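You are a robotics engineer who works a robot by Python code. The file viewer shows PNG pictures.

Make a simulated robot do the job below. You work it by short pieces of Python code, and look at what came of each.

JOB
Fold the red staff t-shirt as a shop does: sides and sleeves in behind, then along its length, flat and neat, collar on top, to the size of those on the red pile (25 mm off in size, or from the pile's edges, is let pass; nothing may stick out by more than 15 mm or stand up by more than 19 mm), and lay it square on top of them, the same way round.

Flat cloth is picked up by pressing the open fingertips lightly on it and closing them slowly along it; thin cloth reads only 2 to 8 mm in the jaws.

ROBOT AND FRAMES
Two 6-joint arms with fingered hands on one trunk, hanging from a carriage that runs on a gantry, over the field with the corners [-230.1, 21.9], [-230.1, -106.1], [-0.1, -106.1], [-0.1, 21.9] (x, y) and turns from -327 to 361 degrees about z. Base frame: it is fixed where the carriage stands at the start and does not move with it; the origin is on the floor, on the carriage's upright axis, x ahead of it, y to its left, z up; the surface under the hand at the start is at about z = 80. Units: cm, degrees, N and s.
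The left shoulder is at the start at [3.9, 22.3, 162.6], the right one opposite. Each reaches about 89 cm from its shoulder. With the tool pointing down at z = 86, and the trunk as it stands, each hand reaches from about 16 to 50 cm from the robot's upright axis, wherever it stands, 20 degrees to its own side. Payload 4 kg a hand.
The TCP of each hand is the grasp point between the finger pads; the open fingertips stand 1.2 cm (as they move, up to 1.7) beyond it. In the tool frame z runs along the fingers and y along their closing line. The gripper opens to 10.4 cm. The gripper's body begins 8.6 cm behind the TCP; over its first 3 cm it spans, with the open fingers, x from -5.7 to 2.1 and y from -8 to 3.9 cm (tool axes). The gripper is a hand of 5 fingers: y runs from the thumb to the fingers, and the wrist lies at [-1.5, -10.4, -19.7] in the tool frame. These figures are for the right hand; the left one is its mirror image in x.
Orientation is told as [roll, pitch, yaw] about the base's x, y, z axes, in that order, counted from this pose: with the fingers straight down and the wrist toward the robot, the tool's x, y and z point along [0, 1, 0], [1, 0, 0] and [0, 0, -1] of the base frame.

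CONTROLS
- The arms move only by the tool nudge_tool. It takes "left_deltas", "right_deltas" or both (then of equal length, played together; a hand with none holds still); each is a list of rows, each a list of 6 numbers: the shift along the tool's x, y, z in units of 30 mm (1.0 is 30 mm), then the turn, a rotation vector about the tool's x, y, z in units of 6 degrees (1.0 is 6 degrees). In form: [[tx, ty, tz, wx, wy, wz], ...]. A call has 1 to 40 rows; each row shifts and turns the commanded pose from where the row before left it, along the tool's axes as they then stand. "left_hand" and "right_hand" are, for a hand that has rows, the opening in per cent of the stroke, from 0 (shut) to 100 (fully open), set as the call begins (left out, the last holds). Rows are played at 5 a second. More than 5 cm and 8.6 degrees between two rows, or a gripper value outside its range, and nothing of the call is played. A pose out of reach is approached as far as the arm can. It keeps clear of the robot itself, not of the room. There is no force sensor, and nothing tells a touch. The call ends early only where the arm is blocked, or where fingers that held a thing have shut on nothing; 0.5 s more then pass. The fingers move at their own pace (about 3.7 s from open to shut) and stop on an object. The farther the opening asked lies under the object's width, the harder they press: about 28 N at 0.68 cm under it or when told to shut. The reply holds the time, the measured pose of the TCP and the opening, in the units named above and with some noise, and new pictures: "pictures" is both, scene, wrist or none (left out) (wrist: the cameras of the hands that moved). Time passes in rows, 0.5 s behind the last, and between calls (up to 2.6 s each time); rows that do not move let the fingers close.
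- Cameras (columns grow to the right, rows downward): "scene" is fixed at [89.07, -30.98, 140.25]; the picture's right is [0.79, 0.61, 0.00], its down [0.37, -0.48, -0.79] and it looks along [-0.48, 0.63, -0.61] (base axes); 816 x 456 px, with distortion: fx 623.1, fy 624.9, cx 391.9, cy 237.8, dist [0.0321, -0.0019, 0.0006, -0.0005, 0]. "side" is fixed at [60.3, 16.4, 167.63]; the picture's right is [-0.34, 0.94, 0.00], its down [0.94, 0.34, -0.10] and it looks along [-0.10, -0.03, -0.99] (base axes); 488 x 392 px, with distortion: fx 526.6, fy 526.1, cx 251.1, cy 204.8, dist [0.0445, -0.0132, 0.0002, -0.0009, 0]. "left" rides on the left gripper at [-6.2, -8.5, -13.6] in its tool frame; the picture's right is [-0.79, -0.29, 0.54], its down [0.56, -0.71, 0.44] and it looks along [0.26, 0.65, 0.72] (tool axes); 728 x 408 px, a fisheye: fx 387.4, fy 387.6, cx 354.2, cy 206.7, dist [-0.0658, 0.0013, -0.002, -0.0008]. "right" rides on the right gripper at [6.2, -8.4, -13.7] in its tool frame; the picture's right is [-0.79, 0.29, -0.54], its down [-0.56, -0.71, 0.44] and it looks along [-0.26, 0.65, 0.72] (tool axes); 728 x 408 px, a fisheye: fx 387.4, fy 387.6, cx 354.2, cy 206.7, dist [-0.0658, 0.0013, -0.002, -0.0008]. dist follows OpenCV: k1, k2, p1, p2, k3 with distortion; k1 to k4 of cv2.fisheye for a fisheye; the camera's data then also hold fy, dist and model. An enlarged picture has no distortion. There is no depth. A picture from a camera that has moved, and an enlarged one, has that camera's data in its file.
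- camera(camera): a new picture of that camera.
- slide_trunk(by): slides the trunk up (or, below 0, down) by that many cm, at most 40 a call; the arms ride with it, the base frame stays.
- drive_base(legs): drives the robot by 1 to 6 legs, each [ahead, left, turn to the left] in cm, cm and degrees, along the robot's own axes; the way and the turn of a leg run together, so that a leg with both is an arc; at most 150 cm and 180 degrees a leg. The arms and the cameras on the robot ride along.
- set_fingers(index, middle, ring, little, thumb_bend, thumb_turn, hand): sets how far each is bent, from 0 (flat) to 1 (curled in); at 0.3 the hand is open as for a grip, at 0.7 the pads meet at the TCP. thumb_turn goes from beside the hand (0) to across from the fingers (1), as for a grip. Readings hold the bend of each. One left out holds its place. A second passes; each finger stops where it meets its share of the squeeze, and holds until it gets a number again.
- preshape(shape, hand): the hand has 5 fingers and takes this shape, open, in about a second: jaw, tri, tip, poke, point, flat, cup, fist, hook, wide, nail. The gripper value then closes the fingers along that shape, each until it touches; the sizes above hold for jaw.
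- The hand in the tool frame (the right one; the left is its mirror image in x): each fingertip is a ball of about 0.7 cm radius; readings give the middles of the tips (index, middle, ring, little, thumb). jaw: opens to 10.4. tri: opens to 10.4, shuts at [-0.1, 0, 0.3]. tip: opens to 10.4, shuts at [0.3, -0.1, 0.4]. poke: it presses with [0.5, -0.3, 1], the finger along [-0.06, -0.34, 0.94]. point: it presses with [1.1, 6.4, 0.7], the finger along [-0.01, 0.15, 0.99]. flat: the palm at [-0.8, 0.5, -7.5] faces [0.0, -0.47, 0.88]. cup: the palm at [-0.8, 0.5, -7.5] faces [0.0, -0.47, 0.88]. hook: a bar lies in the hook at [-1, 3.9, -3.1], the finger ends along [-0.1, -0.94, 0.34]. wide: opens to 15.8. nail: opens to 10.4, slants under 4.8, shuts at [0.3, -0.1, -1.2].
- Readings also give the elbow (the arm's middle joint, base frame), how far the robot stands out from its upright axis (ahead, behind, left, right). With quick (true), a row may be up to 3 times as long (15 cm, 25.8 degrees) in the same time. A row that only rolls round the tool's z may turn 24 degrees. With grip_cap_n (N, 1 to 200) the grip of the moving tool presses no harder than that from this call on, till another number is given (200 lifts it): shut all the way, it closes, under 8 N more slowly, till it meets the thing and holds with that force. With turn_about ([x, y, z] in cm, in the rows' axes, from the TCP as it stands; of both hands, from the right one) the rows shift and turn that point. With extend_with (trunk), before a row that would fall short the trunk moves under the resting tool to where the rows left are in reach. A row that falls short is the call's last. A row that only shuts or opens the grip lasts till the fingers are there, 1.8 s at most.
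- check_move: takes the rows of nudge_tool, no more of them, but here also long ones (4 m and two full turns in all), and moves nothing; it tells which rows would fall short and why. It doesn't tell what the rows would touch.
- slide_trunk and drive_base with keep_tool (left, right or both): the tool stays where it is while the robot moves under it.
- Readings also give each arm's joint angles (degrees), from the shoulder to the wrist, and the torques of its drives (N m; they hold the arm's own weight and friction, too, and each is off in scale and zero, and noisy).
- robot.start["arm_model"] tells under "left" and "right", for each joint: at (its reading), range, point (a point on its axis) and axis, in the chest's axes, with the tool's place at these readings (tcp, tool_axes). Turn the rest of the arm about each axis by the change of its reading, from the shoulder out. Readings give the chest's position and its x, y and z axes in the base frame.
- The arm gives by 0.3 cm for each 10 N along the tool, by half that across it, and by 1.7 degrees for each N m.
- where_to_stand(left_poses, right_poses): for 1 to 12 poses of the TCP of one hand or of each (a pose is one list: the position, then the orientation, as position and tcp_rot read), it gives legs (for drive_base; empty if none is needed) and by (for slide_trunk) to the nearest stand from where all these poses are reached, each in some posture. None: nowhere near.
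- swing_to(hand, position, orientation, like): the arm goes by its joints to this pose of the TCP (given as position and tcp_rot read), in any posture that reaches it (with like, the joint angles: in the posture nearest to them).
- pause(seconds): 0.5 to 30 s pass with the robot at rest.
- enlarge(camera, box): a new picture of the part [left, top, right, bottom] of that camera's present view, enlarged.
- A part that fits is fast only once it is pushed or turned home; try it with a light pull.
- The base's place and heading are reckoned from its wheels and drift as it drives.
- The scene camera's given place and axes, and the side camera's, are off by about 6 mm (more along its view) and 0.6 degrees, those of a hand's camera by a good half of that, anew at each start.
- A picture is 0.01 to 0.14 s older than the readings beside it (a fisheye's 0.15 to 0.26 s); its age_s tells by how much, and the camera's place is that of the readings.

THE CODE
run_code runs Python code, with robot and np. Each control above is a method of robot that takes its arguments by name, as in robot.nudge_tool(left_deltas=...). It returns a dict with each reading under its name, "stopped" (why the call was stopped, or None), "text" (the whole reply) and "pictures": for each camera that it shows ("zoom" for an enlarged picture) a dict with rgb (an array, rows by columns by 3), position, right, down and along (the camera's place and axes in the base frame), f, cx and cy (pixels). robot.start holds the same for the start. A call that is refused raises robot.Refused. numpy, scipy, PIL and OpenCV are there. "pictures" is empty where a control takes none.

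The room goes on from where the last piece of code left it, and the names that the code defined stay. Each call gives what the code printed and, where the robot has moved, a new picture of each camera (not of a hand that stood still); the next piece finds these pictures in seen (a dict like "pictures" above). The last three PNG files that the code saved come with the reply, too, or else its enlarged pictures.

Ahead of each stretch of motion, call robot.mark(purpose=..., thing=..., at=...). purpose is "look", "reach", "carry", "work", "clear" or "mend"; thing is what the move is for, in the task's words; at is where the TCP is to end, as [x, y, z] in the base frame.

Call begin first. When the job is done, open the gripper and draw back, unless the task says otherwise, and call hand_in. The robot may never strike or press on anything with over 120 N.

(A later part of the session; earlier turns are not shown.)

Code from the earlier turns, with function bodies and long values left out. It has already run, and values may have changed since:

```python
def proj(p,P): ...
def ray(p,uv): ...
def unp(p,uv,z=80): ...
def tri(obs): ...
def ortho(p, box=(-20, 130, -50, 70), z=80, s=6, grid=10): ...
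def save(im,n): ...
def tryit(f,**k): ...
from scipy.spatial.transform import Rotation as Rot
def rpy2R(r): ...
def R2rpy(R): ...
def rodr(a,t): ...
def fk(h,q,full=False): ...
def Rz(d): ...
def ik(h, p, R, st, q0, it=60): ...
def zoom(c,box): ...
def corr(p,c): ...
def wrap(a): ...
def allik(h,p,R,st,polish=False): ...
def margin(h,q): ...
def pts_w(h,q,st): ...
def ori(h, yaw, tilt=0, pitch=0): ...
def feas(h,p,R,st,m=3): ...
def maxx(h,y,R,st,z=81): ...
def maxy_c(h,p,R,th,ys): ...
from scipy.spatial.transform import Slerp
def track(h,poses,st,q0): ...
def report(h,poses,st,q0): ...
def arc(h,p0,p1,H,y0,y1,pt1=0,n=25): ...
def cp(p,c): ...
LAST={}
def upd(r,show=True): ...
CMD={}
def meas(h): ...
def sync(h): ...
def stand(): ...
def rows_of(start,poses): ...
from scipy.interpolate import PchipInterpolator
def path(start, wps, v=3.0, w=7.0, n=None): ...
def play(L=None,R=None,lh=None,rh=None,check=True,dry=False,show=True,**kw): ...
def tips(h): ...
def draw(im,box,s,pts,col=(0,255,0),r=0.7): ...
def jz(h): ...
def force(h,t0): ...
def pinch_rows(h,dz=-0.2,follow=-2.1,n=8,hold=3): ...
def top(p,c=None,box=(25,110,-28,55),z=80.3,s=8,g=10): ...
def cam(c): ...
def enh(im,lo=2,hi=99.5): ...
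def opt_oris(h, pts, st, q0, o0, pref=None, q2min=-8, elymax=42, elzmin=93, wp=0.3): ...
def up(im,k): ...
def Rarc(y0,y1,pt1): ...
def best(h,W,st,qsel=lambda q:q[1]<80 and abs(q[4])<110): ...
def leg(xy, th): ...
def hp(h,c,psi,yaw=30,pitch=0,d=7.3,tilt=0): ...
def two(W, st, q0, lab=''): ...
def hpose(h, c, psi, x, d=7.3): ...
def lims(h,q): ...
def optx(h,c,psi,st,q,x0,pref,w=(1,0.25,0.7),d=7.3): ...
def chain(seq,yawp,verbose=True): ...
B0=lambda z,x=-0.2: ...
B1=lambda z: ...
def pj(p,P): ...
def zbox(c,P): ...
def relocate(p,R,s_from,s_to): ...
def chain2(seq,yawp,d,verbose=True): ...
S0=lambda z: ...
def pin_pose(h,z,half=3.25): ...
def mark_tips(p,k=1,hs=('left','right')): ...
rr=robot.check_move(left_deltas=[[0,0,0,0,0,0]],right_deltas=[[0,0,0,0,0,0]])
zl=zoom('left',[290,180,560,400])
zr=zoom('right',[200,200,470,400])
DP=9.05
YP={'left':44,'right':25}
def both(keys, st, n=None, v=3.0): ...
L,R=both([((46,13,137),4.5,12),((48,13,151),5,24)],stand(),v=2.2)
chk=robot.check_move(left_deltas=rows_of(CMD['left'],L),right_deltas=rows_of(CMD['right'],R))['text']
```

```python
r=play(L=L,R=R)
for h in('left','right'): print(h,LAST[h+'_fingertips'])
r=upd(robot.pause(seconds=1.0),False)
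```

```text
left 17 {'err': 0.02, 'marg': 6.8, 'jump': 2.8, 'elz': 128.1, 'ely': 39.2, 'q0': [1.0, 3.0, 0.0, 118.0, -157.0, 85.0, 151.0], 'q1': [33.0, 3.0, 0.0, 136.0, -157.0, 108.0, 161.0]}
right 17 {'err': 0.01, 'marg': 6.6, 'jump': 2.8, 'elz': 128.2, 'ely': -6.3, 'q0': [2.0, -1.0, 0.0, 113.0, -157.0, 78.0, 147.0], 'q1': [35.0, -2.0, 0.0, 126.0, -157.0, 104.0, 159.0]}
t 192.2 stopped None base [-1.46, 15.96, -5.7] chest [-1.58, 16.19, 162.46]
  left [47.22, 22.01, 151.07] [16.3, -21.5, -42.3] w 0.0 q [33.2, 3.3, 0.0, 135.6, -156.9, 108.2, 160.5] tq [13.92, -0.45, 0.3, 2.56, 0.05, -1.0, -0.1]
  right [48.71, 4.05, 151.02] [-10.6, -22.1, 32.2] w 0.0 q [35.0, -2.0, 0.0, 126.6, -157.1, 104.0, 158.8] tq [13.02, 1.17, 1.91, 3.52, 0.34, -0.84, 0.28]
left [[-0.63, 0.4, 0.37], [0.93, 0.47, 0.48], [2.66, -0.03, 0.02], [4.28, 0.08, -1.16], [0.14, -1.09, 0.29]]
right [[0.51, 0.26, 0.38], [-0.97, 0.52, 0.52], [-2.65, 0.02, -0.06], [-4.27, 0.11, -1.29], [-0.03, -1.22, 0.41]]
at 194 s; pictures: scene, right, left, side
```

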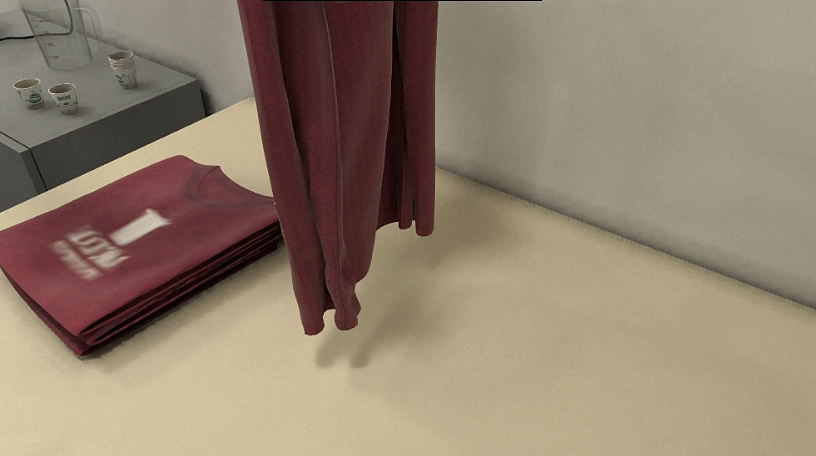

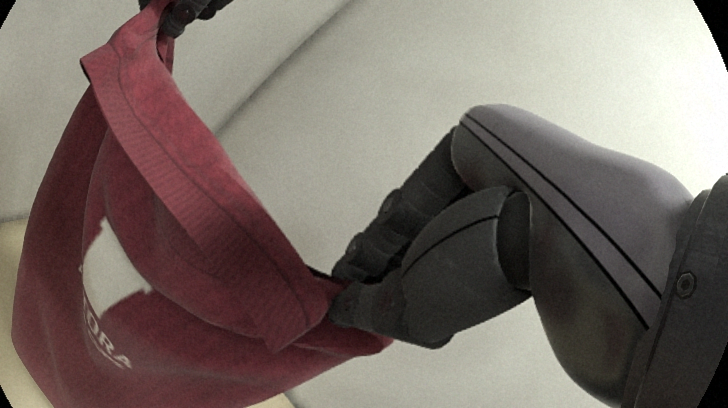

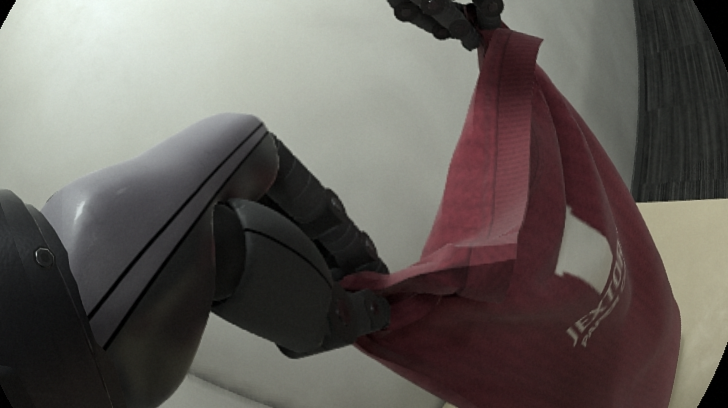

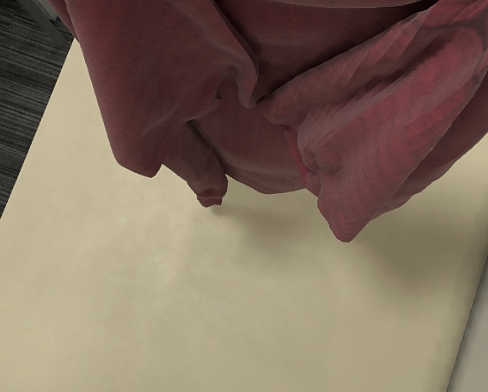

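```python
zc=zoom('scene',[220,120,500,370]); zs=zoom('side',[90,60,390,260])
save(enh(zc['rgb']),'a.png'); save(enh(zs['rgb']),'b.png'); print(zc['rgb'].shape,zs['rgb'].shape)
pc=cp(cam('scene'),'scene'); ps=cp(cam('side'),'side')
for z in (84,86,88):
    print(z,[unp(pc,uv,z).round(1)[:2].tolist() for uv in ((313,335),(346,330),(360,283),(385,226),(405,229),(425,236))], [unp(ps,uv,z).round(1)[:2].tolist() for uv in ((208,206),(227,176),(270,193),(305,187))])
```

```text
(453, 816, 3) (392, 488, 3)
84 [[[49.4, 5.0, 84.0]], [[52.1, 8.1, 84.0]], [[48.0, 15.7, 84.0]], [[42.8, 27.8, 84.0]], [[45.7, 29.0, 84.0]], [[49.0, 29.5, 84.0]]] [[[54.4, 6.8, 84.0]], [[48.8, 8.0, 84.0]], [[49.1, 15.4, 84.0]], [[46.3, 20.4, 84.0]]]
86 [[[50.8, 3.7, 86.0]], [[53.4, 6.7, 86.0]], [[49.4, 14.1, 86.0]], [[44.5, 25.7, 86.0]], [[47.2, 26.9, 86.0]], [[50.5, 27.3, 86.0]]] [[[54.6, 7.0, 86.0]], [[49.1, 8.2, 86.0]], [[49.4, 15.4, 86.0]], [[46.6, 20.3, 86.0]]]
88 [[[52.3, 2.4, 88.0]], [[54.7, 5.3, 88.0]], [[50.9, 12.4, 88.0]], [[46.1, 23.6, 88.0]], [[48.8, 24.8, 88.0]], [[51.9, 25.1, 88.0]]] [[[54.7, 7.3, 88.0]], [[49.4, 8.4, 88.0]], [[49.6, 15.5, 88.0]], [[46.9, 20.2, 88.0]]]
at 195 s; pictures: a.png, b.png
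```

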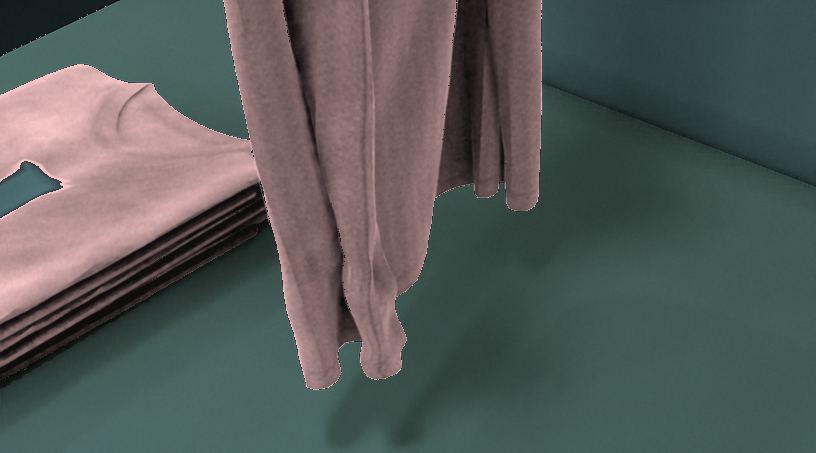

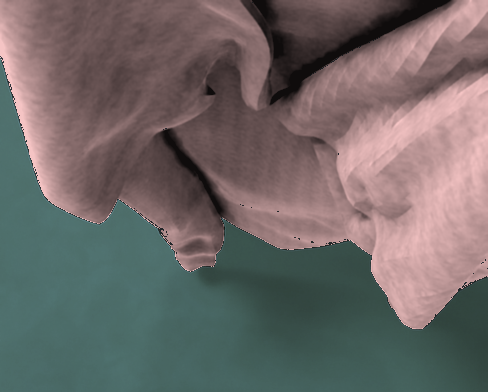

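```python
L,R=both([((48.6,13,154.3),5,29)],stand(),n=5)
chk=robot.check_move(left_deltas=rows_of(CMD['left'],L),right_deltas=rows_of(CMD['right'],R))['text']; print(chk[:100])
if chk.startswith('every row'):
    robot.mark(purpose='carry',thing='red t-shirt to above the red pile',at=[24,7,154.3])
    r=play(L=L,R=R)
    s0=stand(); lg=leg((-0.5,-38),72); print(lg)
    r=upd(robot.drive_base(legs=[lg])); print(r['text'][:200] if r['stopped'] else '')
    s1=stand()
    for h in CMD: print(h,relocate(*CMD[h],s0,s1)[0]); sync(h)
    for h in('left','right'): print(h,LAST[h+'_fingertips'])
```

```text
l [ 48.6  13.  154.3] [45. 31.  5.] [  37.    4.    0.  136. -157.  108.  160.] 0.0
r [ 48.6  13.  154.3] [25. 29.  0.] [  38.   -2.    0.  127. -157.  103.  159.] 0.0
every row is in reach
left fingertips at the last pose, as now bent (base frame): [[48.0, 21.3, 154.
left 5 {'err': 0.01, 'marg': 6.8, 'jump': 1.4, 'elz': 135.4, 'ely': 37.9, 'q0': [33.0, 3.0, 0.0, 136.0, -157.0, 108.0, 161.0], 'q1': [37.0, 4.0, 0.0, 136.0, -157.0, 108.0, 160.0]}
right 5 {'err': 0.01, 'marg': 7.0, 'jump': 1.1, 'elz': 136.2, 'ely': -7.4, 'q0': [35.0, -2.0, 0.0, 126.0, -157.0, 104.0, 159.0], 'q1': [38.0, -2.0, 0.0, 127.0, -157.0, 103.0, 159.0]}
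t 196.2 stopped None base [-1.46, 15.96, -5.7] chest [-1.57, 16.19, 162.46]
  left [47.79, 22.03, 154.33] [19.5, -24.7, -43.6] w 0.0 q [37.4, 3.3, 0.0, 136.0, -157.1, 108.5, 160.2] tq [14.62, -0.75, 0.25, 1.75, -0.04, -1.02, -0.1]
  right [49.33, 4.03, 154.3] [-13.3, -25.9, 33.2] w 0.0 q [38.5, -1.9, 0.0, 127.1, -157.0, 103.3, 158.9] tq [13.26, 1.51, 1.78, 2.69, 0.38, -0.87, 0.27]
[-31.026795917891054, -49.4020121391371, 77.69999999999999]
t 200.3 stopped None base [-1.04, -36.68, 73.0] chest [-0.73, -36.82, 162.46]
  left [3.43, 12.75, 154.37] [19.7, -25.1, 35.1] w 0.0 q [37.1, 3.1, 0.0, 136.3, -157.6, 108.2, 160.0] tq [14.56, -0.72, 0.29, 1.9, 0.05, -1.07, -0.05]
  right [21.36, 10.62, 154.3] [-13.3, -25.9, 111.7] w 0.0 q [38.5, -1.9, 0.0, 127.1, -157.0, 103.3, 159.0] tq [13.1, 1.73, 1.83, 2.91, 0.34, -0.97, 0.24]

left [  3.23343217  12.74546473 154.3       ]
right [ 21.22412546  10.7592737  154.3       ]
left [[-0.57, 0.43, 0.38], [0.93, 0.47, 0.48], [2.66, -0.03, 0.02], [4.28, 0.08, -1.16], [0.15, -1.11, 0.32]]
right [[0.51, 0.26, 0.38], [-0.97, 0.52, 0.52], [-2.65, 0.02, -0.06], [-4.27, 0.11, -1.29], [-0.03, -1.22, 0.41]]
at 201 s; pictures: scene, right, left, side
```

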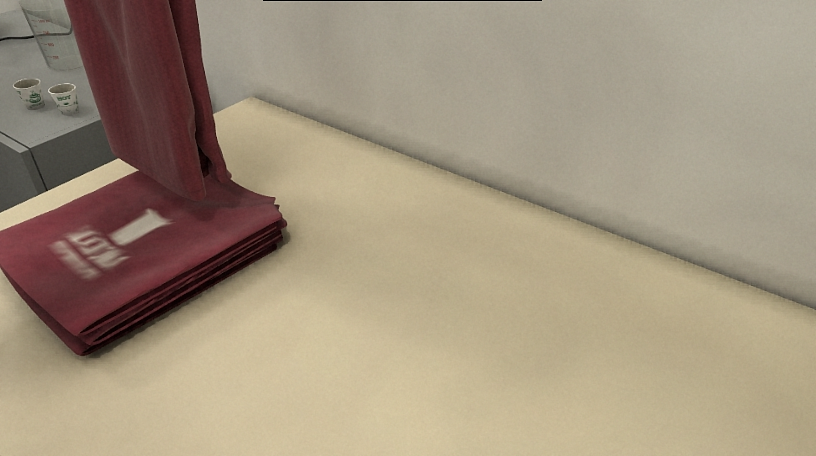

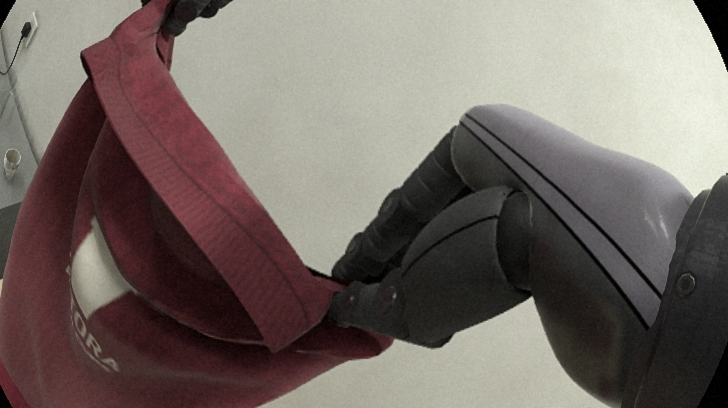

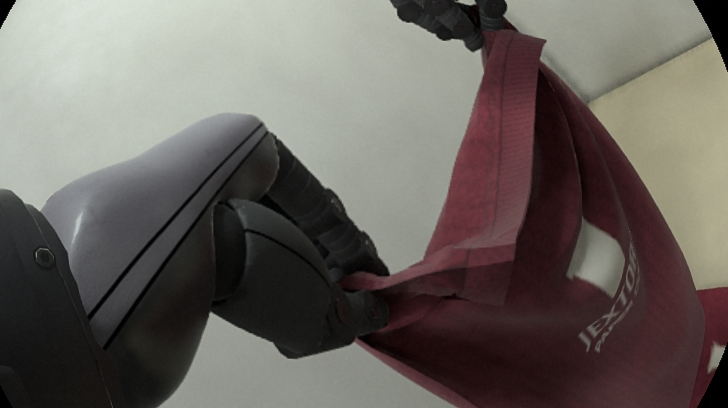

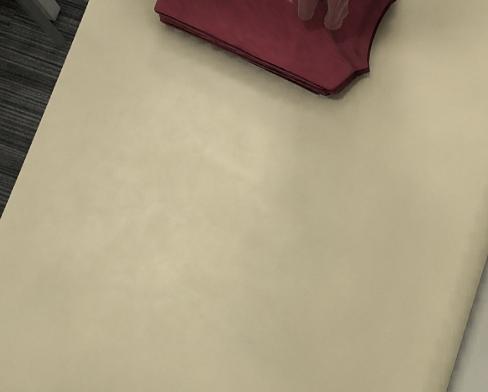

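```python
zc=zoom('scene',[60,60,320,260]); zs=zoom('side',[250,0,400,110])
save(enh(zc['rgb']),'a.png'); save(enh(zs['rgb']),'b.png')
ZC=cp(zc,'scene'); ZS=cp(zs,'side')
```

```text
at 204 s; pictures: a.png, b.png
```

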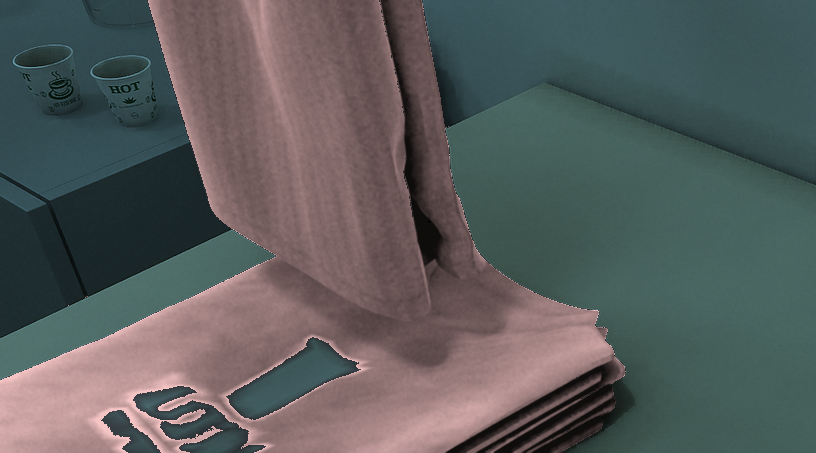

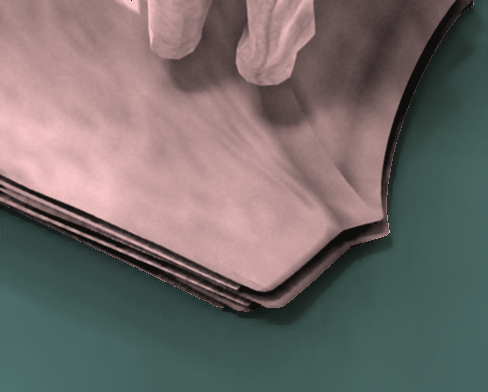

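```python
A,e=tri([(ZC,(418,320)),(ZS,(172,58))]); print('crease',A.round(1),np.round(e,2))
Bq,e=tri([(ZC,(465,281)),(ZS,(258,84))]); print('flap',Bq.round(1),np.round(e,2))
for z in (88,89,90,91): print(z,'left corner',unp(ZC,(216,214),z).round(1),'mid',unp(ZC,(310,275),z).round(1))
print((CMD['left'][0]+CMD['right'][0])/2)
```

```text
crease [21.9 10.9 88.9] [0.29 0.29]
flap [21.9 15.  89.7] [0.48 0.48]
88 left corner [[-2.2 11.4 88. ]] mid [[10.2 10.6 88. ]]
89 left corner [[-0.4 10.6 89. ]] mid [[11.7  9.8 89. ]]
90 left corner [[ 1.3  9.8 90. ]] mid [[13.2  9.  90. ]]
91 left corner [[ 3.1  8.9 91. ]] mid [[14.7  8.2 91. ]]
[ 12.395  11.685 154.335]
at 204 s; pictures: none, as the robot has not moved
```

```python
F0=np.array([14.1,-11.25]); AX=84.7; av=np.array([np.cos(np.radians(AX)),np.sin(np.radians(AX))]); rv=np.array([av[1],-av[0]])
def PS(s,z,r=0): return np.r_[F0+s*av+r*rv,z]
def toPS(P): P=np.asarray(P,float).ravel(); return np.array([(P[:2]-F0)@av,(P[:2]-F0)@rv,P[2]]).round(1)
L,R=both([(PS(35,153,0.8),AX,20)],stand(),v=1.5)
chk=robot.check_move(left_deltas=rows_of(CMD['left'],L),right_deltas=rows_of(CMD['right'],R))['text']; print(chk[:100])
if chk.startswith('every row'):
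    robot.mark(purpose='carry',thing="red t-shirt's hem to the collar end of the pile",at=[float(v) for v in R[-1][0]])
    r=play(L=L,R=R)
L,R=both([(PS(28,147.5,0.8),AX,16),(PS(16,137,0.6),AX,8),(PS(4,126,0.3),AX,0)],stand(),v=2.2)
chk=robot.check_move(left_deltas=rows_of(CMD['left'],L),right_deltas=rows_of(CMD['right'],R))['text']; print(len(L),chk[:400])
```

```text
l [ 18.1  23.5 153. ] [46.  7.  5.] [  55.   -0.    0.   92. -157.  106.  161.] 0.01
r [ 18.1  23.5 153. ] [25. 20. -0.] [  52.    2.    0.   92. -154.   92.  153.] 0.0
every row is in reach
left fingertips at the last pose, as now bent (base frame): [[9.8, 24.2, 152.7
left 13 {'err': 0.02, 'marg': 6.1, 'jump': 4.9, 'elz': 137.0, 'ely': 2.2, 'q0': [37.0, 3.0, 0.0, 135.0, -158.0, 108.0, 160.0], 'q1': [55.0, -0.0, 0.0, 92.0, -157.0, 106.0, 161.0]}
right 13 {'err': 0.02, 'marg': 7.3, 'jump': 3.8, 'elz': 137.5, 'ely': -12.1, 'q0': [39.0, -2.0, 0.0, 126.0, -157.0, 103.0, 159.0], 'q1': [52.0, 2.0, 0.0, 92.0, -154.0, 92.0, 153.0]}
t 207.3 stopped None base [-1.03, -36.7, 73.0] chest [-0.71, -36.84, 162.46]
  left [9.11, 24.33, 152.97] [1.7, -7.9, 39.4] w 0.0 q [55.2, 0.1, 0.0, 92.5, -157.2, 106.1, 160.7] tq [20.43, -0.22, 0.29, 4.92, 0.76, -0.91, -0.01]
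  right [27.17, 22.69, 152.98] [-9.1, -18.0, 110.9] w 0.0 q [52.1, 1.9, 0.0, 92.2, -154.3, 92.0, 153.0] tq [17.77, 1.87, 1.77, 5.56, 0.7, -0.91, 0.2]
l [ 17.5  16.6 147.5] [46.  7.  7.] [  40.   -2.    0.  111. -157.  108.  163.] 0.0
l [ 16.2   4.6 137. ] [46. -1.  9.] [  15.   -6.    0.  128. -157.  108.  162.] 0.0
l [ 14.8  -7.3 126. ] [ 46. -22.   9.] [  -5.   -8.    0.  127. -154.  108.  161.] 0.0
r [ 17.5  16.6 147.5] [25. 16. -0.] [  41.    5.    0.  106. -151.   98.  157.] 0.01
r [ 16.2   4.6 137. ] [25.  8. -0.] [  19.   13.    0.  124. -145.   99.  162.] 0.0
r [ 14.8  -7.3 126. ] [25. -0. -0.] [  -7.   22.    0.  133. -143.   87.  164.] 0.0
23 every row is in reach
left fingertips at the last pose, as now bent (base frame): [[6.5, -6.8, 125.8], [5.6, -5.6, 125.2], [4.3, -4.6, 125.1], [3.2, -2.8, 125.5], [4.8, -7.0, 125.9]]
right fingertips at the last pose, as now bent (base frame): [[23.1, -8.0, 125.6], [24.5, -7.3, 125.5], [26.2, -7.2, 126.0], [27.8, -6.6, 127.3], [24.2, -9.3, 125.6]]
at 209 s; pictures: scene, right, left, side
```

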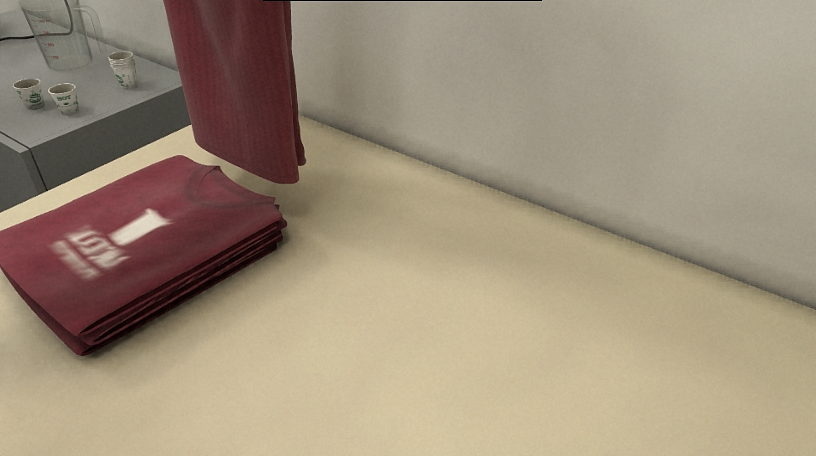

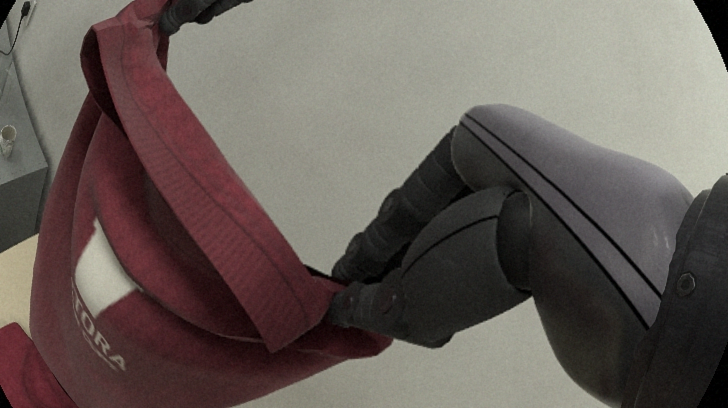

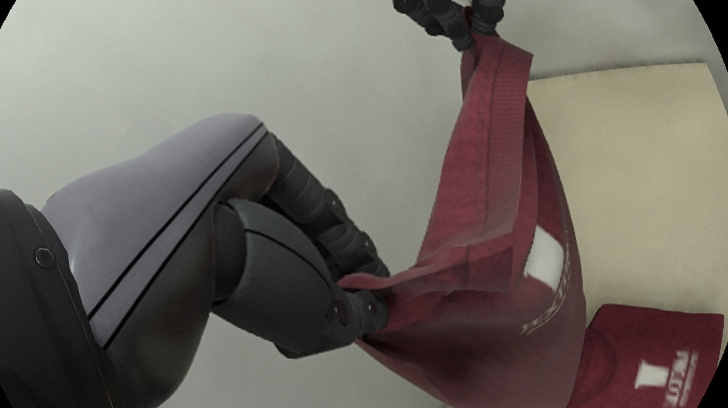

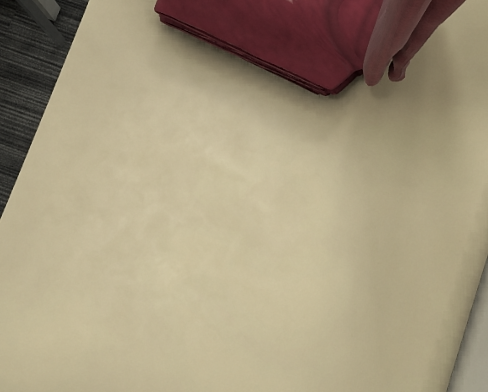

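```python
L,R=both([(PS(30.5,151,0.8),AX,18),(PS(25,145.7,0.8),AX,14),(PS(16,136.5,0.6),AX,6),(PS(7,127,0.4),AX,0)],stand(),v=2.2)
chk=robot.check_move(left_deltas=rows_of(CMD['left'],L),right_deltas=rows_of(CMD['right'],R))['text']; print(len(L),chk[:100])
if chk.startswith('every row'):
    robot.mark(purpose='work',thing="lay the red t-shirt's lower half on the pile",at=[float(v) for v in R[-1][0]])
    r=play(L=L,R=R)
    for h in('left','right'): print(h,LAST[h+'_fingertips'])
```

```text
l [ 17.7  19.  151. ] [45.  9.  6.] [  47.   -1.    0.  106. -157.  108.  163.] 0.0
l [ 17.2  13.6 145.7] [46.  8.  8.] [  34.   -3.    0.  118. -157.  108.  163.] 0.01
l [ 16.2   4.6 136.5] [46. -2.  9.] [  15.   -6.    0.  128. -157.  108.  162.] 0.0
l [ 15.1  -4.3 127. ] [ 46. -19.   8.] [  -1.   -8.    0.  126. -156.  108.  160.] 0.0
r [ 17.7  19.  151. ] [25. 18. -0.] [  47.    4.    0.  102. -152.   97.  156.] 0.0
r [ 17.2  13.6 145.7] [25. 14. -0.] [  37.    7.    0.  112. -150.  101.  159.] 0.01
r [ 16.2   4.6 136.5] [25.  6. -0.] [  20.   12.    0.  123. -146.  101.  162.] 0.0
r [ 15.1  -4.3 127. ] [25. -0. -0.] [  -1.   18.    0.  129. -144.   91.  162.] 0.0
22 every row is in reach
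left fingertips at the last pose, as now bent (base frame): [[6.9, -3.8, 126.8
left 22 {'err': 0.02, 'marg': 6.1, 'jump': 5.0, 'elz': 128.4, 'ely': 1.9, 'q0': [54.0, -0.0, 0.0, 94.0, -157.0, 106.0, 161.0], 'q1': [-1.0, -8.0, 0.0, 126.0, -156.0, 108.0, 160.0]}
right 22 {'err': 0.01, 'marg': 9.7, 'jump': 3.6, 'elz': 129.7, 'ely': -12.4, 'q0': [52.0, 2.0, 0.0, 93.0, -154.0, 93.0, 153.0], 'q1': [-1.0, 18.0, 0.0, 129.0, -144.0, 91.0, 162.0]}
t 214.1 stopped None base [-1.03, -36.7, 73.0] chest [-0.71, -36.83, 162.46]
  left [6.17, -3.45, 127.04] [-18.7, 7.1, 36.8] w 0.0 q [-1.0, -8.2, 0.0, 126.3, -156.4, 107.8, 160.7] tq [7.98, -2.87, 0.21, 5.97, 1.25, -0.36, -0.05]
  right [24.15, -5.12, 127.03] [0.0, -0.1, 109.6] w 0.0 q [-1.3, 18.1, 0.0, 129.5, -144.1, 91.0, 161.9] tq [5.85, 5.44, 1.9, 6.03, 0.98, -0.58, 0.26]
left [[-0.57, 0.43, 0.38], [0.93, 0.47, 0.48], [2.66, -0.03, 0.02], [4.28, 0.08, -1.16], [0.15, -1.11, 0.32]]
right [[0.51, 0.26, 0.38], [-0.97, 0.52, 0.52], [-2.65, 0.02, -0.06], [-4.27, 0.11, -1.29], [-0.03, -1.22, 0.41]]
at 214 s; pictures: scene, right, left, side
```

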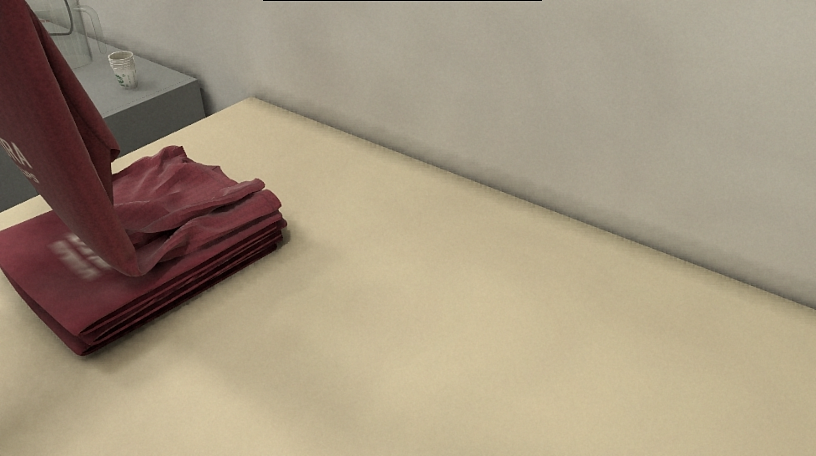

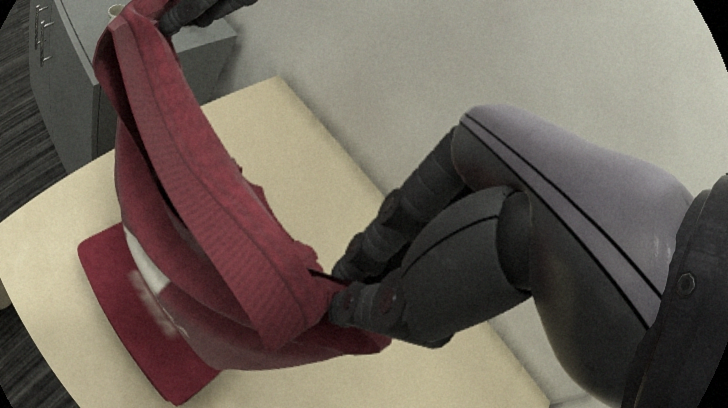

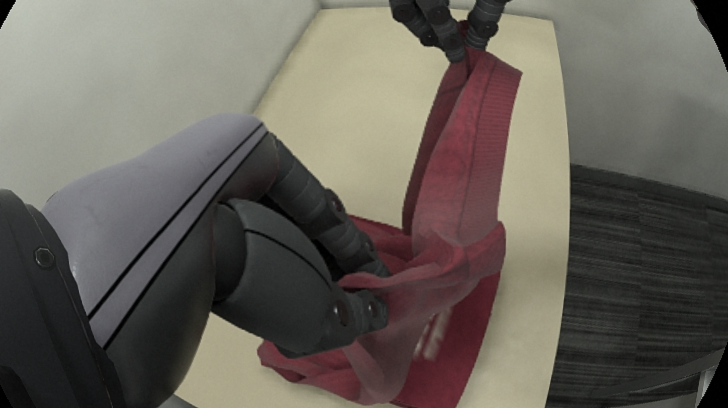

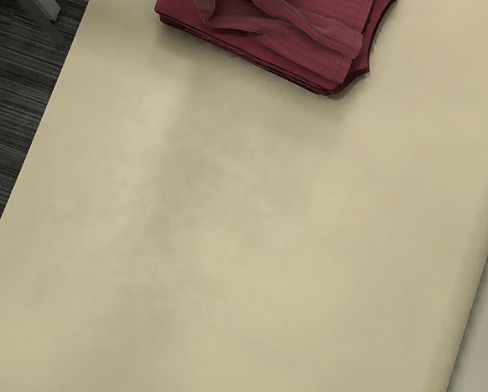

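```python
zc=zoom('scene',[80,120,310,300]); zs=zoom('side',[170,0,400,110])
save(enh(zc['rgb']),'a.png'); save(enh(zs['rgb']),'b.png')
ZC=cp(zc,'scene'); ZS=cp(zs,'side')
save(enh(top(ZC,None,box=(-6,36,-8,30),z=86,s=20,g=5)),'c.png')
```

```text
at 216 s; pictures: a.png, b.png, c.png
```

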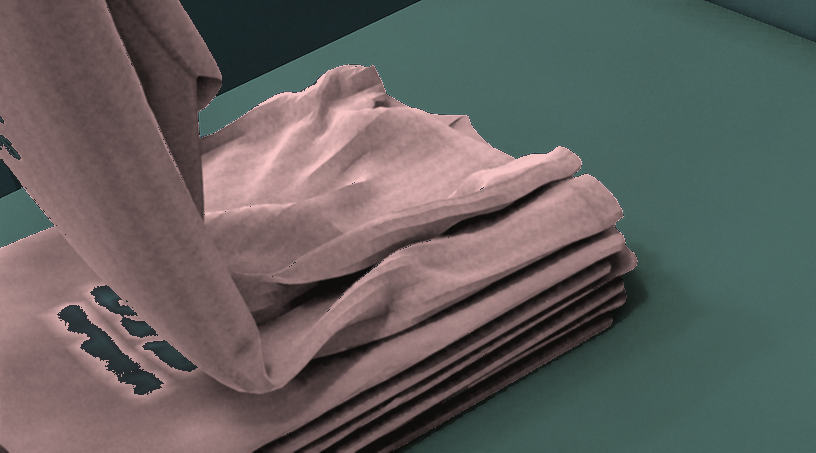

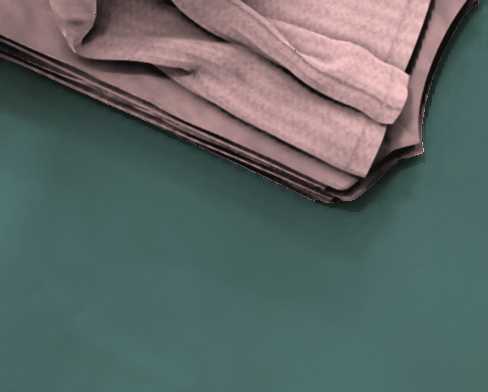

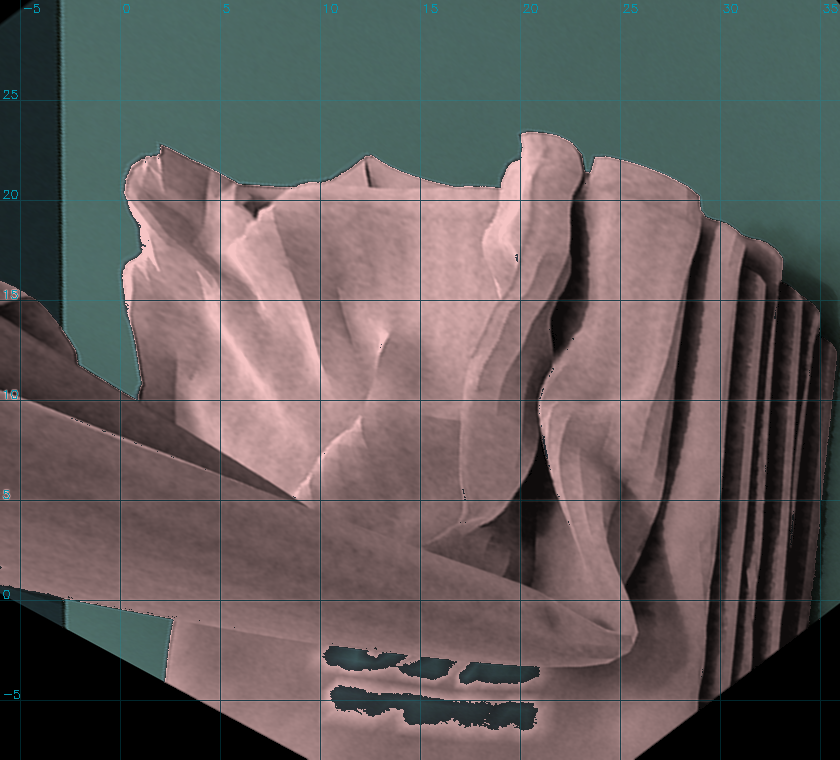

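```python
for nm,a,b in (('crease hem corner',(622,214),(366,178)),('flap hem top',(567,149),(404,100)),('flap hem low',(581,166),(398,124)),('ridge',(400,256),(180,50)),('bend corner',(274,388),(74,55)),('pile shoulder corner',(622,236),(350,190)),('pile left collar tip',(468,116),None)):
    if b is None: continue
    X,e=tri([(ZC,a),(ZS,b)]); print(nm,X.round(1),toPS(X),np.round(e,2))
```

```text
crease hem corner [28.9 20.3 86. ] [32.8 11.8 86. ] [0.11 0.11]
flap hem top [23.4 21.1 88.2] [33.1  6.2 88.2] [0.14 0.14]
flap hem low [24.7 21.2 87.4] [33.3  7.6 87.4] [0.1 0.1]
ridge [27.3  5.2 91.4] [17.6 11.6 91.4] [0.8 0.8]
bend corner [28.2 -3.  88.2] [ 9.5 13.3 88.2] [0.02 0.02]
pile shoulder corner [29.8 19.5 85.3] [32.  12.8 85.3] [0.22 0.22]
at 216 s; pictures: none, as the robot has not moved
```

```python
S1=lambda z:(stand()[0],stand()[1],stand()[2],z)
seq=[('a',PS(2.5,120),AX,S1(162.46),-5),('b',PS(3.5,115.5),AX,S1(162.46),-8),('c',PS(11,109.5),AX,S1(162.46),-12),
('c2',PS(11,109.5),AX,S1(147),-12),('d',PS(17,103.5),AX,S1(147),-16),('e',PS(24,96),AX,S1(147),-20),('f',PS(29.5,89),AX,S1(147),-20),
('c3',PS(13,107.5),AX,S1(142),-12),('f3',PS(29.5,89),AX,S1(142),-30),('g3',PS(36,87.5),AX,S1(142),-10)]
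res=chain2(seq,YP,DP)
```

```text
l a       [ 46. -24.   7.] [ -12.   -8.    0.  122. -156.  100.  156.] 0.01
l b       [ 45. -24.   6.] [ -12.   -7.    0.  114. -157.   92.  153.] 0.0
l c       [ 45. -19.   4.] [  -3.   -4.    0.   96. -157.   80.  149.] 0.02
l c2      [ 45. -22.   4.] [   6.   -6.    0.  116. -157.  108.  162.] 0.0
l d       [ 45. -22.   2.] [  11.   -3.    0.   98. -157.   96.  158.] 0.02
l e       [ 44. -21.   1.] [  21.   -1.    0.   72. -157.   81.  151.] 0.0
l f       [ 44. -21.  -0.] [  35.   -0.    0.   36. -154.   60.  141.] 0.02
l c3      [ 45. -16.   5.] [   9.   -5.    0.  119. -157.  108.  162.] 0.0
l f3      [ 44. -30.  -0.] [  40.    0.    0.   34. -154.   73.  147.] 0.0
l g3      [ 44. -14.  -0.] [  44.    1.    0.   25. -152.   53.  137.] 0.01
r a       [25. -5. -0.] [ -12.   18.    0.  127. -146.   84.  158.] 0.01
r b       [25. -8.  0.] [ -12.   14.    0.  118. -149.   81.  152.] 0.0
r c       [ 25. -12.   0.] [   1.    6.    0.   96. -155.   78.  144.] 0.0
r c2      [ 25. -12.  -0.] [  10.    8.    0.  115. -152.  104.  157.] 0.0
r d       [ 25. -15.   1.] [  15.    4.    0.   95. -157.   95.  150.] 0.0
r e       [ 26. -15.   2.] [  25.    2.    0.   66. -157.   77.  142.] 0.0
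r f       [ 25. -15.  -0.] [  42.   -1.    0.   24. -157.   52.  134.] 0.01
r c3      [ 25. -12.   0.] [  15.    7.    0.  114. -153.  108.  158.] 0.0
r f3      [ 26. -22.   3.] [  47.    0.    0.   24. -157.   65.  137.] 0.01
r g3      [25.  0. -1.] [  43.   -1.    0.   24. -149.   40.  125.] 0.0
at 216 s; pictures: none, as the robot has not moved
```

```python
L,R=both([(PS(3,120.5,0.2),AX,-5),(PS(3.5,115.5),AX,-8),(PS(8,111.8),AX,-10),(PS(13,107.5),AX,-12)],stand(),v=1.8)
chk=robot.check_move(left_deltas=rows_of(CMD['left'],L),right_deltas=rows_of(CMD['right'],R))['text']; print(len(L),chk[:100])
if chk.startswith('every row'):
    robot.mark(purpose='work',thing="fold the red t-shirt along its length on the pile",at=[float(v) for v in R[-1][0]])
    r=play(L=L,R=R)
    for h in('left','right'): print(h,LAST[h+'_fingertips'])
    zc=zoom('scene',[0,120,310,370]); save(enh(zc['rgb']),'a.png')
```

```text
l [ 14.6  -8.3 120.5] [ 46. -27.   6.] [  -8.   -8.    0.  120. -156.  103.  158.] 0.01
l [ 14.4  -7.8 115.5] [ 46. -21.   6.] [ -14.   -8.    0.  116. -157.   90.  151.] 0.01
l [ 14.8  -3.3 111.8] [ 45. -19.   5.] [  -8.   -6.    0.  104. -157.   83.  150.] 0.0
l [ 15.3   1.7 107.5] [ 45. -18.   3.] [  -0.   -4.    0.   90. -157.   75.  147.] 0.0
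r [ 14.6  -8.3 120.5] [25. -5. -0.] [ -11.   18.    0.  126. -146.   84.  158.] 0.01
r [ 14.4  -7.8 115.5] [25. -8.  0.] [ -12.   14.    0.  118. -149.   81.  152.] 0.01
r [ 14.8  -3.3 111.8] [ 25. -10.   0.] [  -5.    8.    0.  105. -153.   79.  147.] 0.01
r [ 15.3   1.7 107.5] [ 25. -11.   0.] [   3.    5.    0.   89. -155.   73.  142.] 0.02
18 every row is in reach
left fingertips at the last pose, as now bent (base frame): [[7.0, 2.2, 107.3]
left 18 {'err': 0.02, 'marg': 6.7, 'jump': 4.8, 'elz': 128.0, 'ely': -24.5, 'q0': [-2.0, -8.0, 0.0, 126.0, -157.0, 108.0, 160.0], 'q1': [-0.0, -4.0, 0.0, 90.0, -157.0, 75.0, 147.0]}
right 18 {'err': 0.02, 'marg': 8.6, 'jump': 4.2, 'elz': 128.2, 'ely': -35.6, 'q0': [-2.0, 19.0, 0.0, 130.0, -144.0, 91.0, 162.0], 'q1': [3.0, 5.0, 0.0, 89.0, -155.0, 73.0, 142.0]}
t 219.6 stopped None base [-1.03, -36.7, 73.0] chest [-0.71, -36.83, 162.46]
  left [6.29, 2.54, 107.58] [-14.9, 10.0, 38.0] w 0.0 q [-0.4, -3.8, 0.0, 90.3, -157.3, 74.9, 147.6] tq [8.11, -2.9, 0.26, 7.35, 1.25, -0.31, -0.04]
  right [24.29, 0.96, 107.53] [5.0, 10.1, 110.2] w 0.0 q [3.4, 4.7, 0.0, 88.5, -155.1, 73.2, 142.0] tq [7.93, 2.49, 1.9, 7.88, 1.21, -0.2, 0.22]
left [[-0.57, 0.43, 0.38], [0.93, 0.47, 0.48], [2.66, -0.03, 0.02], [4.28, 0.08, -1.16], [0.15, -1.11, 0.32]]
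right [[0.51, 0.26, 0.38], [-0.97, 0.52, 0.52], [-2.65, 0.02, -0.06], [-4.27, 0.11, -1.29], [-0.03, -1.22, 0.41]]
at 220 s; pictures: scene, right, left, side, a.png
```

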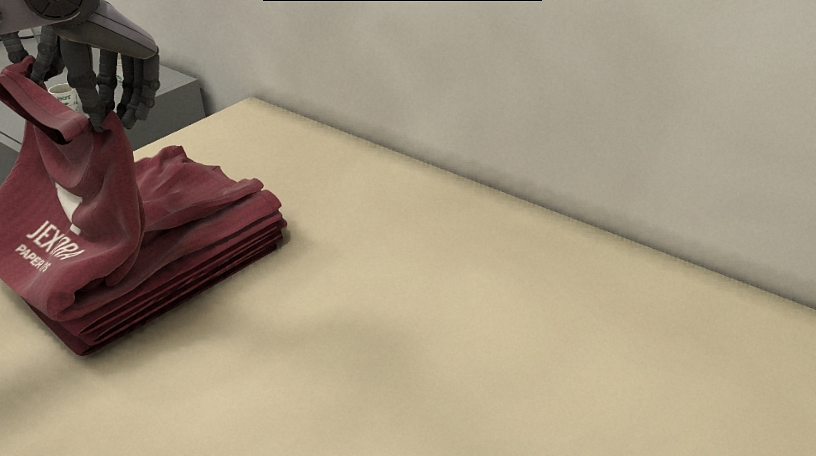

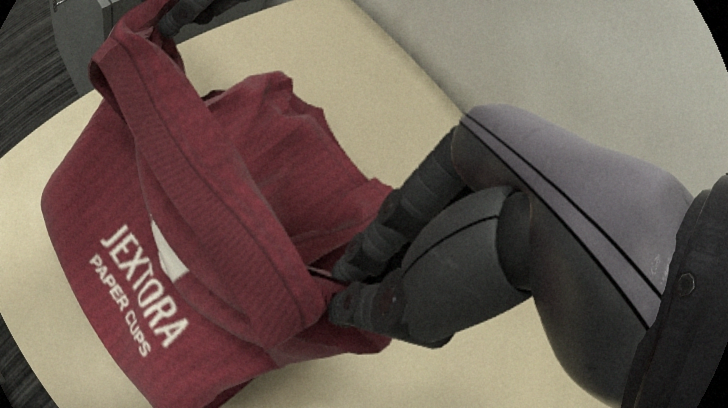

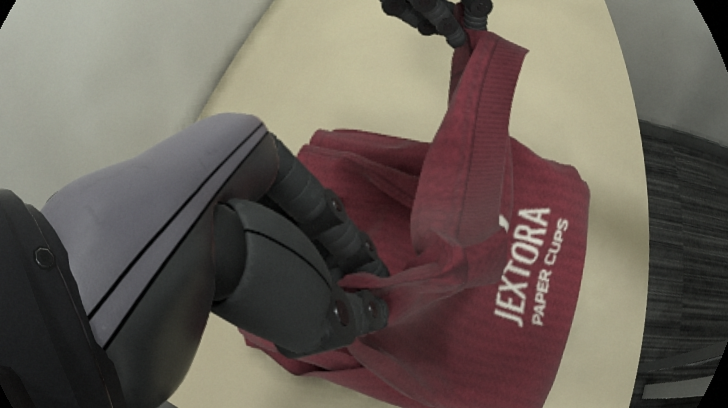

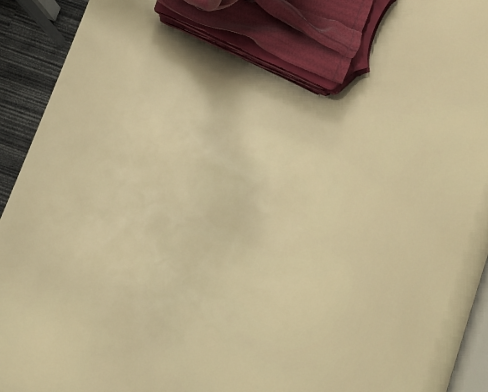

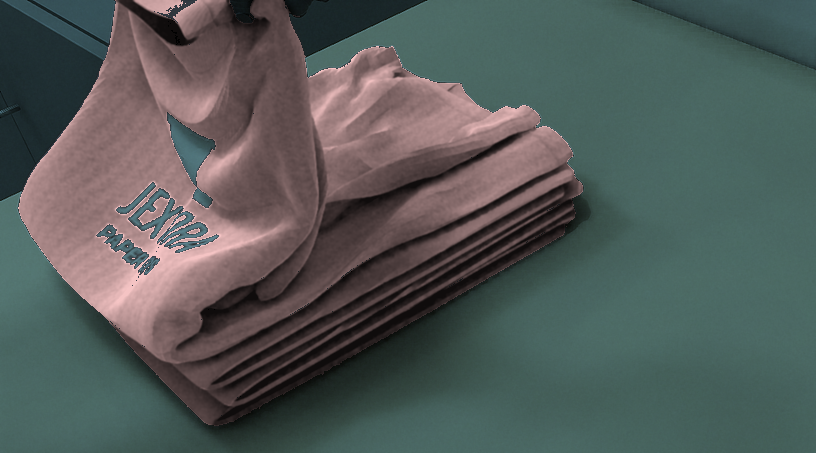

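```python
ZC=cp(zc,'scene'); pl=seen['left']; pr=seen['right']
zl=zoom('left',[440,150,620,400]); zr=zoom('right',[30,150,260,408])
save(zl['rgb'],'a.png'); save(zr['rgb'],'b.png')
for nm,a,b,c in (('P',(536,321),(97,260),(103,232)),('S',(562,221),(146,353),(155,272)),('J',(510,321),(115,232),(140,192)),('A',(536,212),(172,337),(208,247))):
    X,e=tri([(pl,a),(pr,b)]); X2,e2=tri([(pl,a),(pr,b),(ZC,c)]); print(nm,toPS(X),np.round(e,2),toPS(X2),np.round(e2,2))
```

```text
P [ 2.3 -4.4 87.4] [0.22 0.22] [ 2.1 -4.5 87.3] [0.06 0.46 0.48]
S [ 2.1  5.3 89.2] [0.06 0.06] [ 2.   5.3 89.1] [0.08 0.18 0.25]
J [ 5.2 -5.3 88.8] [0.43 0.43] [ 5.2 -5.3 88.8] [0.43 0.43 0.01]
A [ 5.   5.5 89.3] [0.07 0.07] [ 5.1  5.5 89.3] [0.21 0.07 0.27]
at 220 s; pictures: a.png, b.png
```

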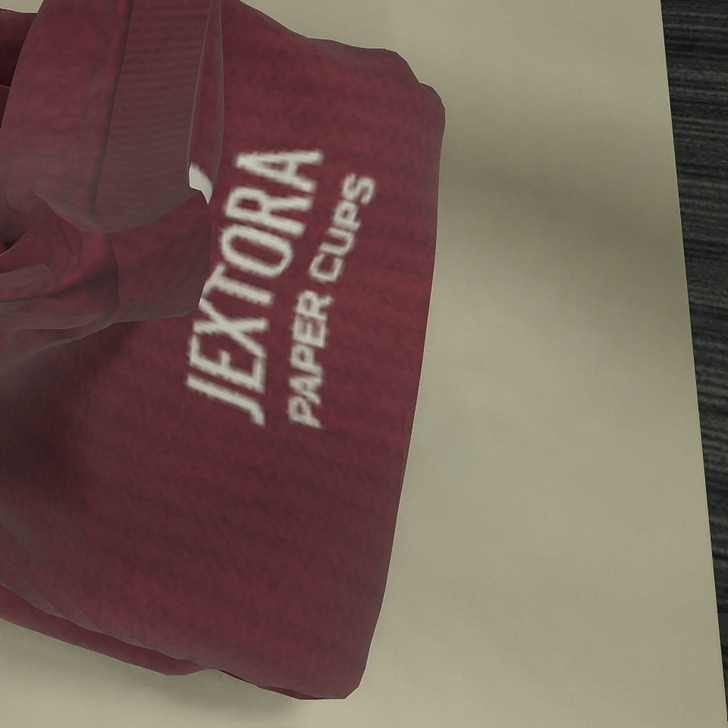

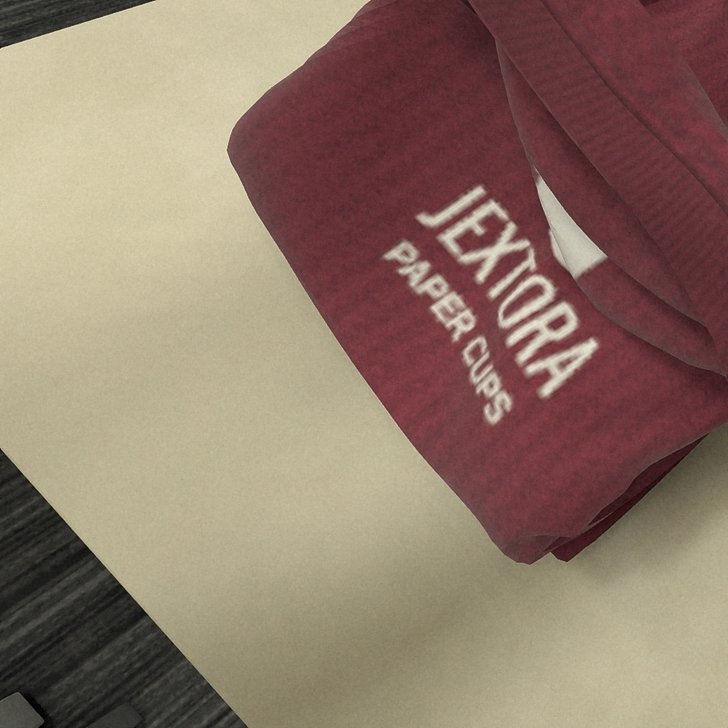

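```python
robot.mark(purpose='work',thing="fold the red t-shirt's top half over, collar to the far end",at=[float(v) for v in PS(29,89.5,9)])
r=upd(robot.slide_trunk(by=-19,keep_tool='both')); print(r['text'][:200] if r['stopped'] else '')
for h in CMD: print(h,CMD[h][0].round(2)); sync(h)
L,R=both([(PS(18,103),AX,-14),(PS(24,96.5),AX,-16),(PS(29,90),AX,-18)],stand(),v=1.6)
chk=robot.check_move(left_deltas=rows_of(CMD['left'],L),right_deltas=rows_of(CMD['right'],R))['text']; print(len(L),chk[:100])
if chk.startswith('every row'):
    r=play(L=L,R=R)
    for h in('left','right'): print(h,LAST[h+'_fingertips'])
    zc=zoom('scene',[0,110,310,370]); save(enh(zc['rgb']),'a.png')
```

```text
t 223.3 stopped None base [-1.03, -36.7, 73.0] chest [-0.71, -36.84, 143.59]
  left [6.28, 2.49, 107.63] [-14.9, 10.0, 38.0] w 0.0 q [8.3, -6.0, 0.0, 116.8, -159.4, 107.8, 160.7] tq [9.83, -2.34, 0.33, 5.78, 1.08, -0.46, -0.11]
  right [24.28, 0.84, 107.52] [4.8, 10.5, 110.1] w 0.0 q [13.4, 6.8, 0.0, 113.3, -153.4, 105.3, 156.4] tq [9.89, 2.68, 1.78, 6.01, 0.91, -0.29, 0.19]

left [  6.29   2.53 107.5 ]
right [ 24.31   0.86 107.5 ]
l [ 15.8   6.7 103. ] [ 45. -20.   3.] [  14.   -3.    0.  100. -157.  100.  159.] 0.01
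l [16.3 12.6 96.5] [ 44. -19.   1.] [  20.   -1.    0.   80. -157.   85.  153.] 0.0
l [16.8 17.6 90. ] [ 44. -18.  -0.] [  28.   -0.    0.   55. -157.   70.  146.] 0.0
r [ 15.8   6.7 103. ] [ 25. -13.   0.] [  17.    4.    0.   98. -157.   97.  151.] 0.01
r [16.3 12.6 96.5] [ 25. -12.   2.] [  24.    2.    0.   76. -157.   82.  145.] 0.0
r [16.8 17.6 90. ] [ 25. -14.   2.] [  35.    0.    0.   45. -157.   65.  138.] 0.0
19 every row is in reach
left fingertips at the last pose, as now bent (base frame): [[8.5, 18.2, 89.6]
left 19 {'err': 0.02, 'marg': 4.7, 'jump': 4.7, 'elz': 110.2, 'ely': -8.4, 'q0': [9.0, -6.0, 0.0, 116.0, -159.0, 107.0, 160.0], 'q1': [28.0, -0.0, 0.0, 55.0, -157.0, 70.0, 146.0]}
right 19 {'err': 0.01, 'marg': 6.4, 'jump': 5.8, 'elz': 111.1, 'ely': -18.3, 'q0': [14.0, 7.0, 0.0, 113.0, -154.0, 105.0, 156.0], 'q1': [35.0, 0.0, 0.0, 45.0, -157.0, 65.0, 138.0]}
t 227.7 stopped None base [-1.03, -36.7, 73.0] chest [-0.71, -36.86, 143.59]
  left [7.78, 18.37, 89.88] [-13.0, 12.8, 39.2] w 0.0 q [28.3, -0.3, 0.0, 55.0, -156.4, 69.6, 146.3] tq [16.44, -0.73, 0.29, 7.24, 1.13, -0.37, -0.07]
  right [25.78, 16.79, 90.01] [7.7, 11.4, 111.2] w 0.0 q [35.1, 0.2, 0.0, 44.5, -156.8, 64.5, 137.5] tq [15.71, 1.96, 1.8, 7.53, 1.22, -0.16, 0.21]
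left [[-0.57, 0.43, 0.38], [0.93, 0.47, 0.48], [2.66, -0.03, 0.02], [4.28, 0.08, -1.16], [0.15, -1.11, 0.32]]
right [[0.51, 0.26, 0.38], [-0.97, 0.52, 0.52], [-2.65, 0.02, -0.06], [-4.27, 0.11, -1.29], [-0.03, -1.22, 0.41]]
at 228 s; pictures: scene, right, left, side, a.png
```

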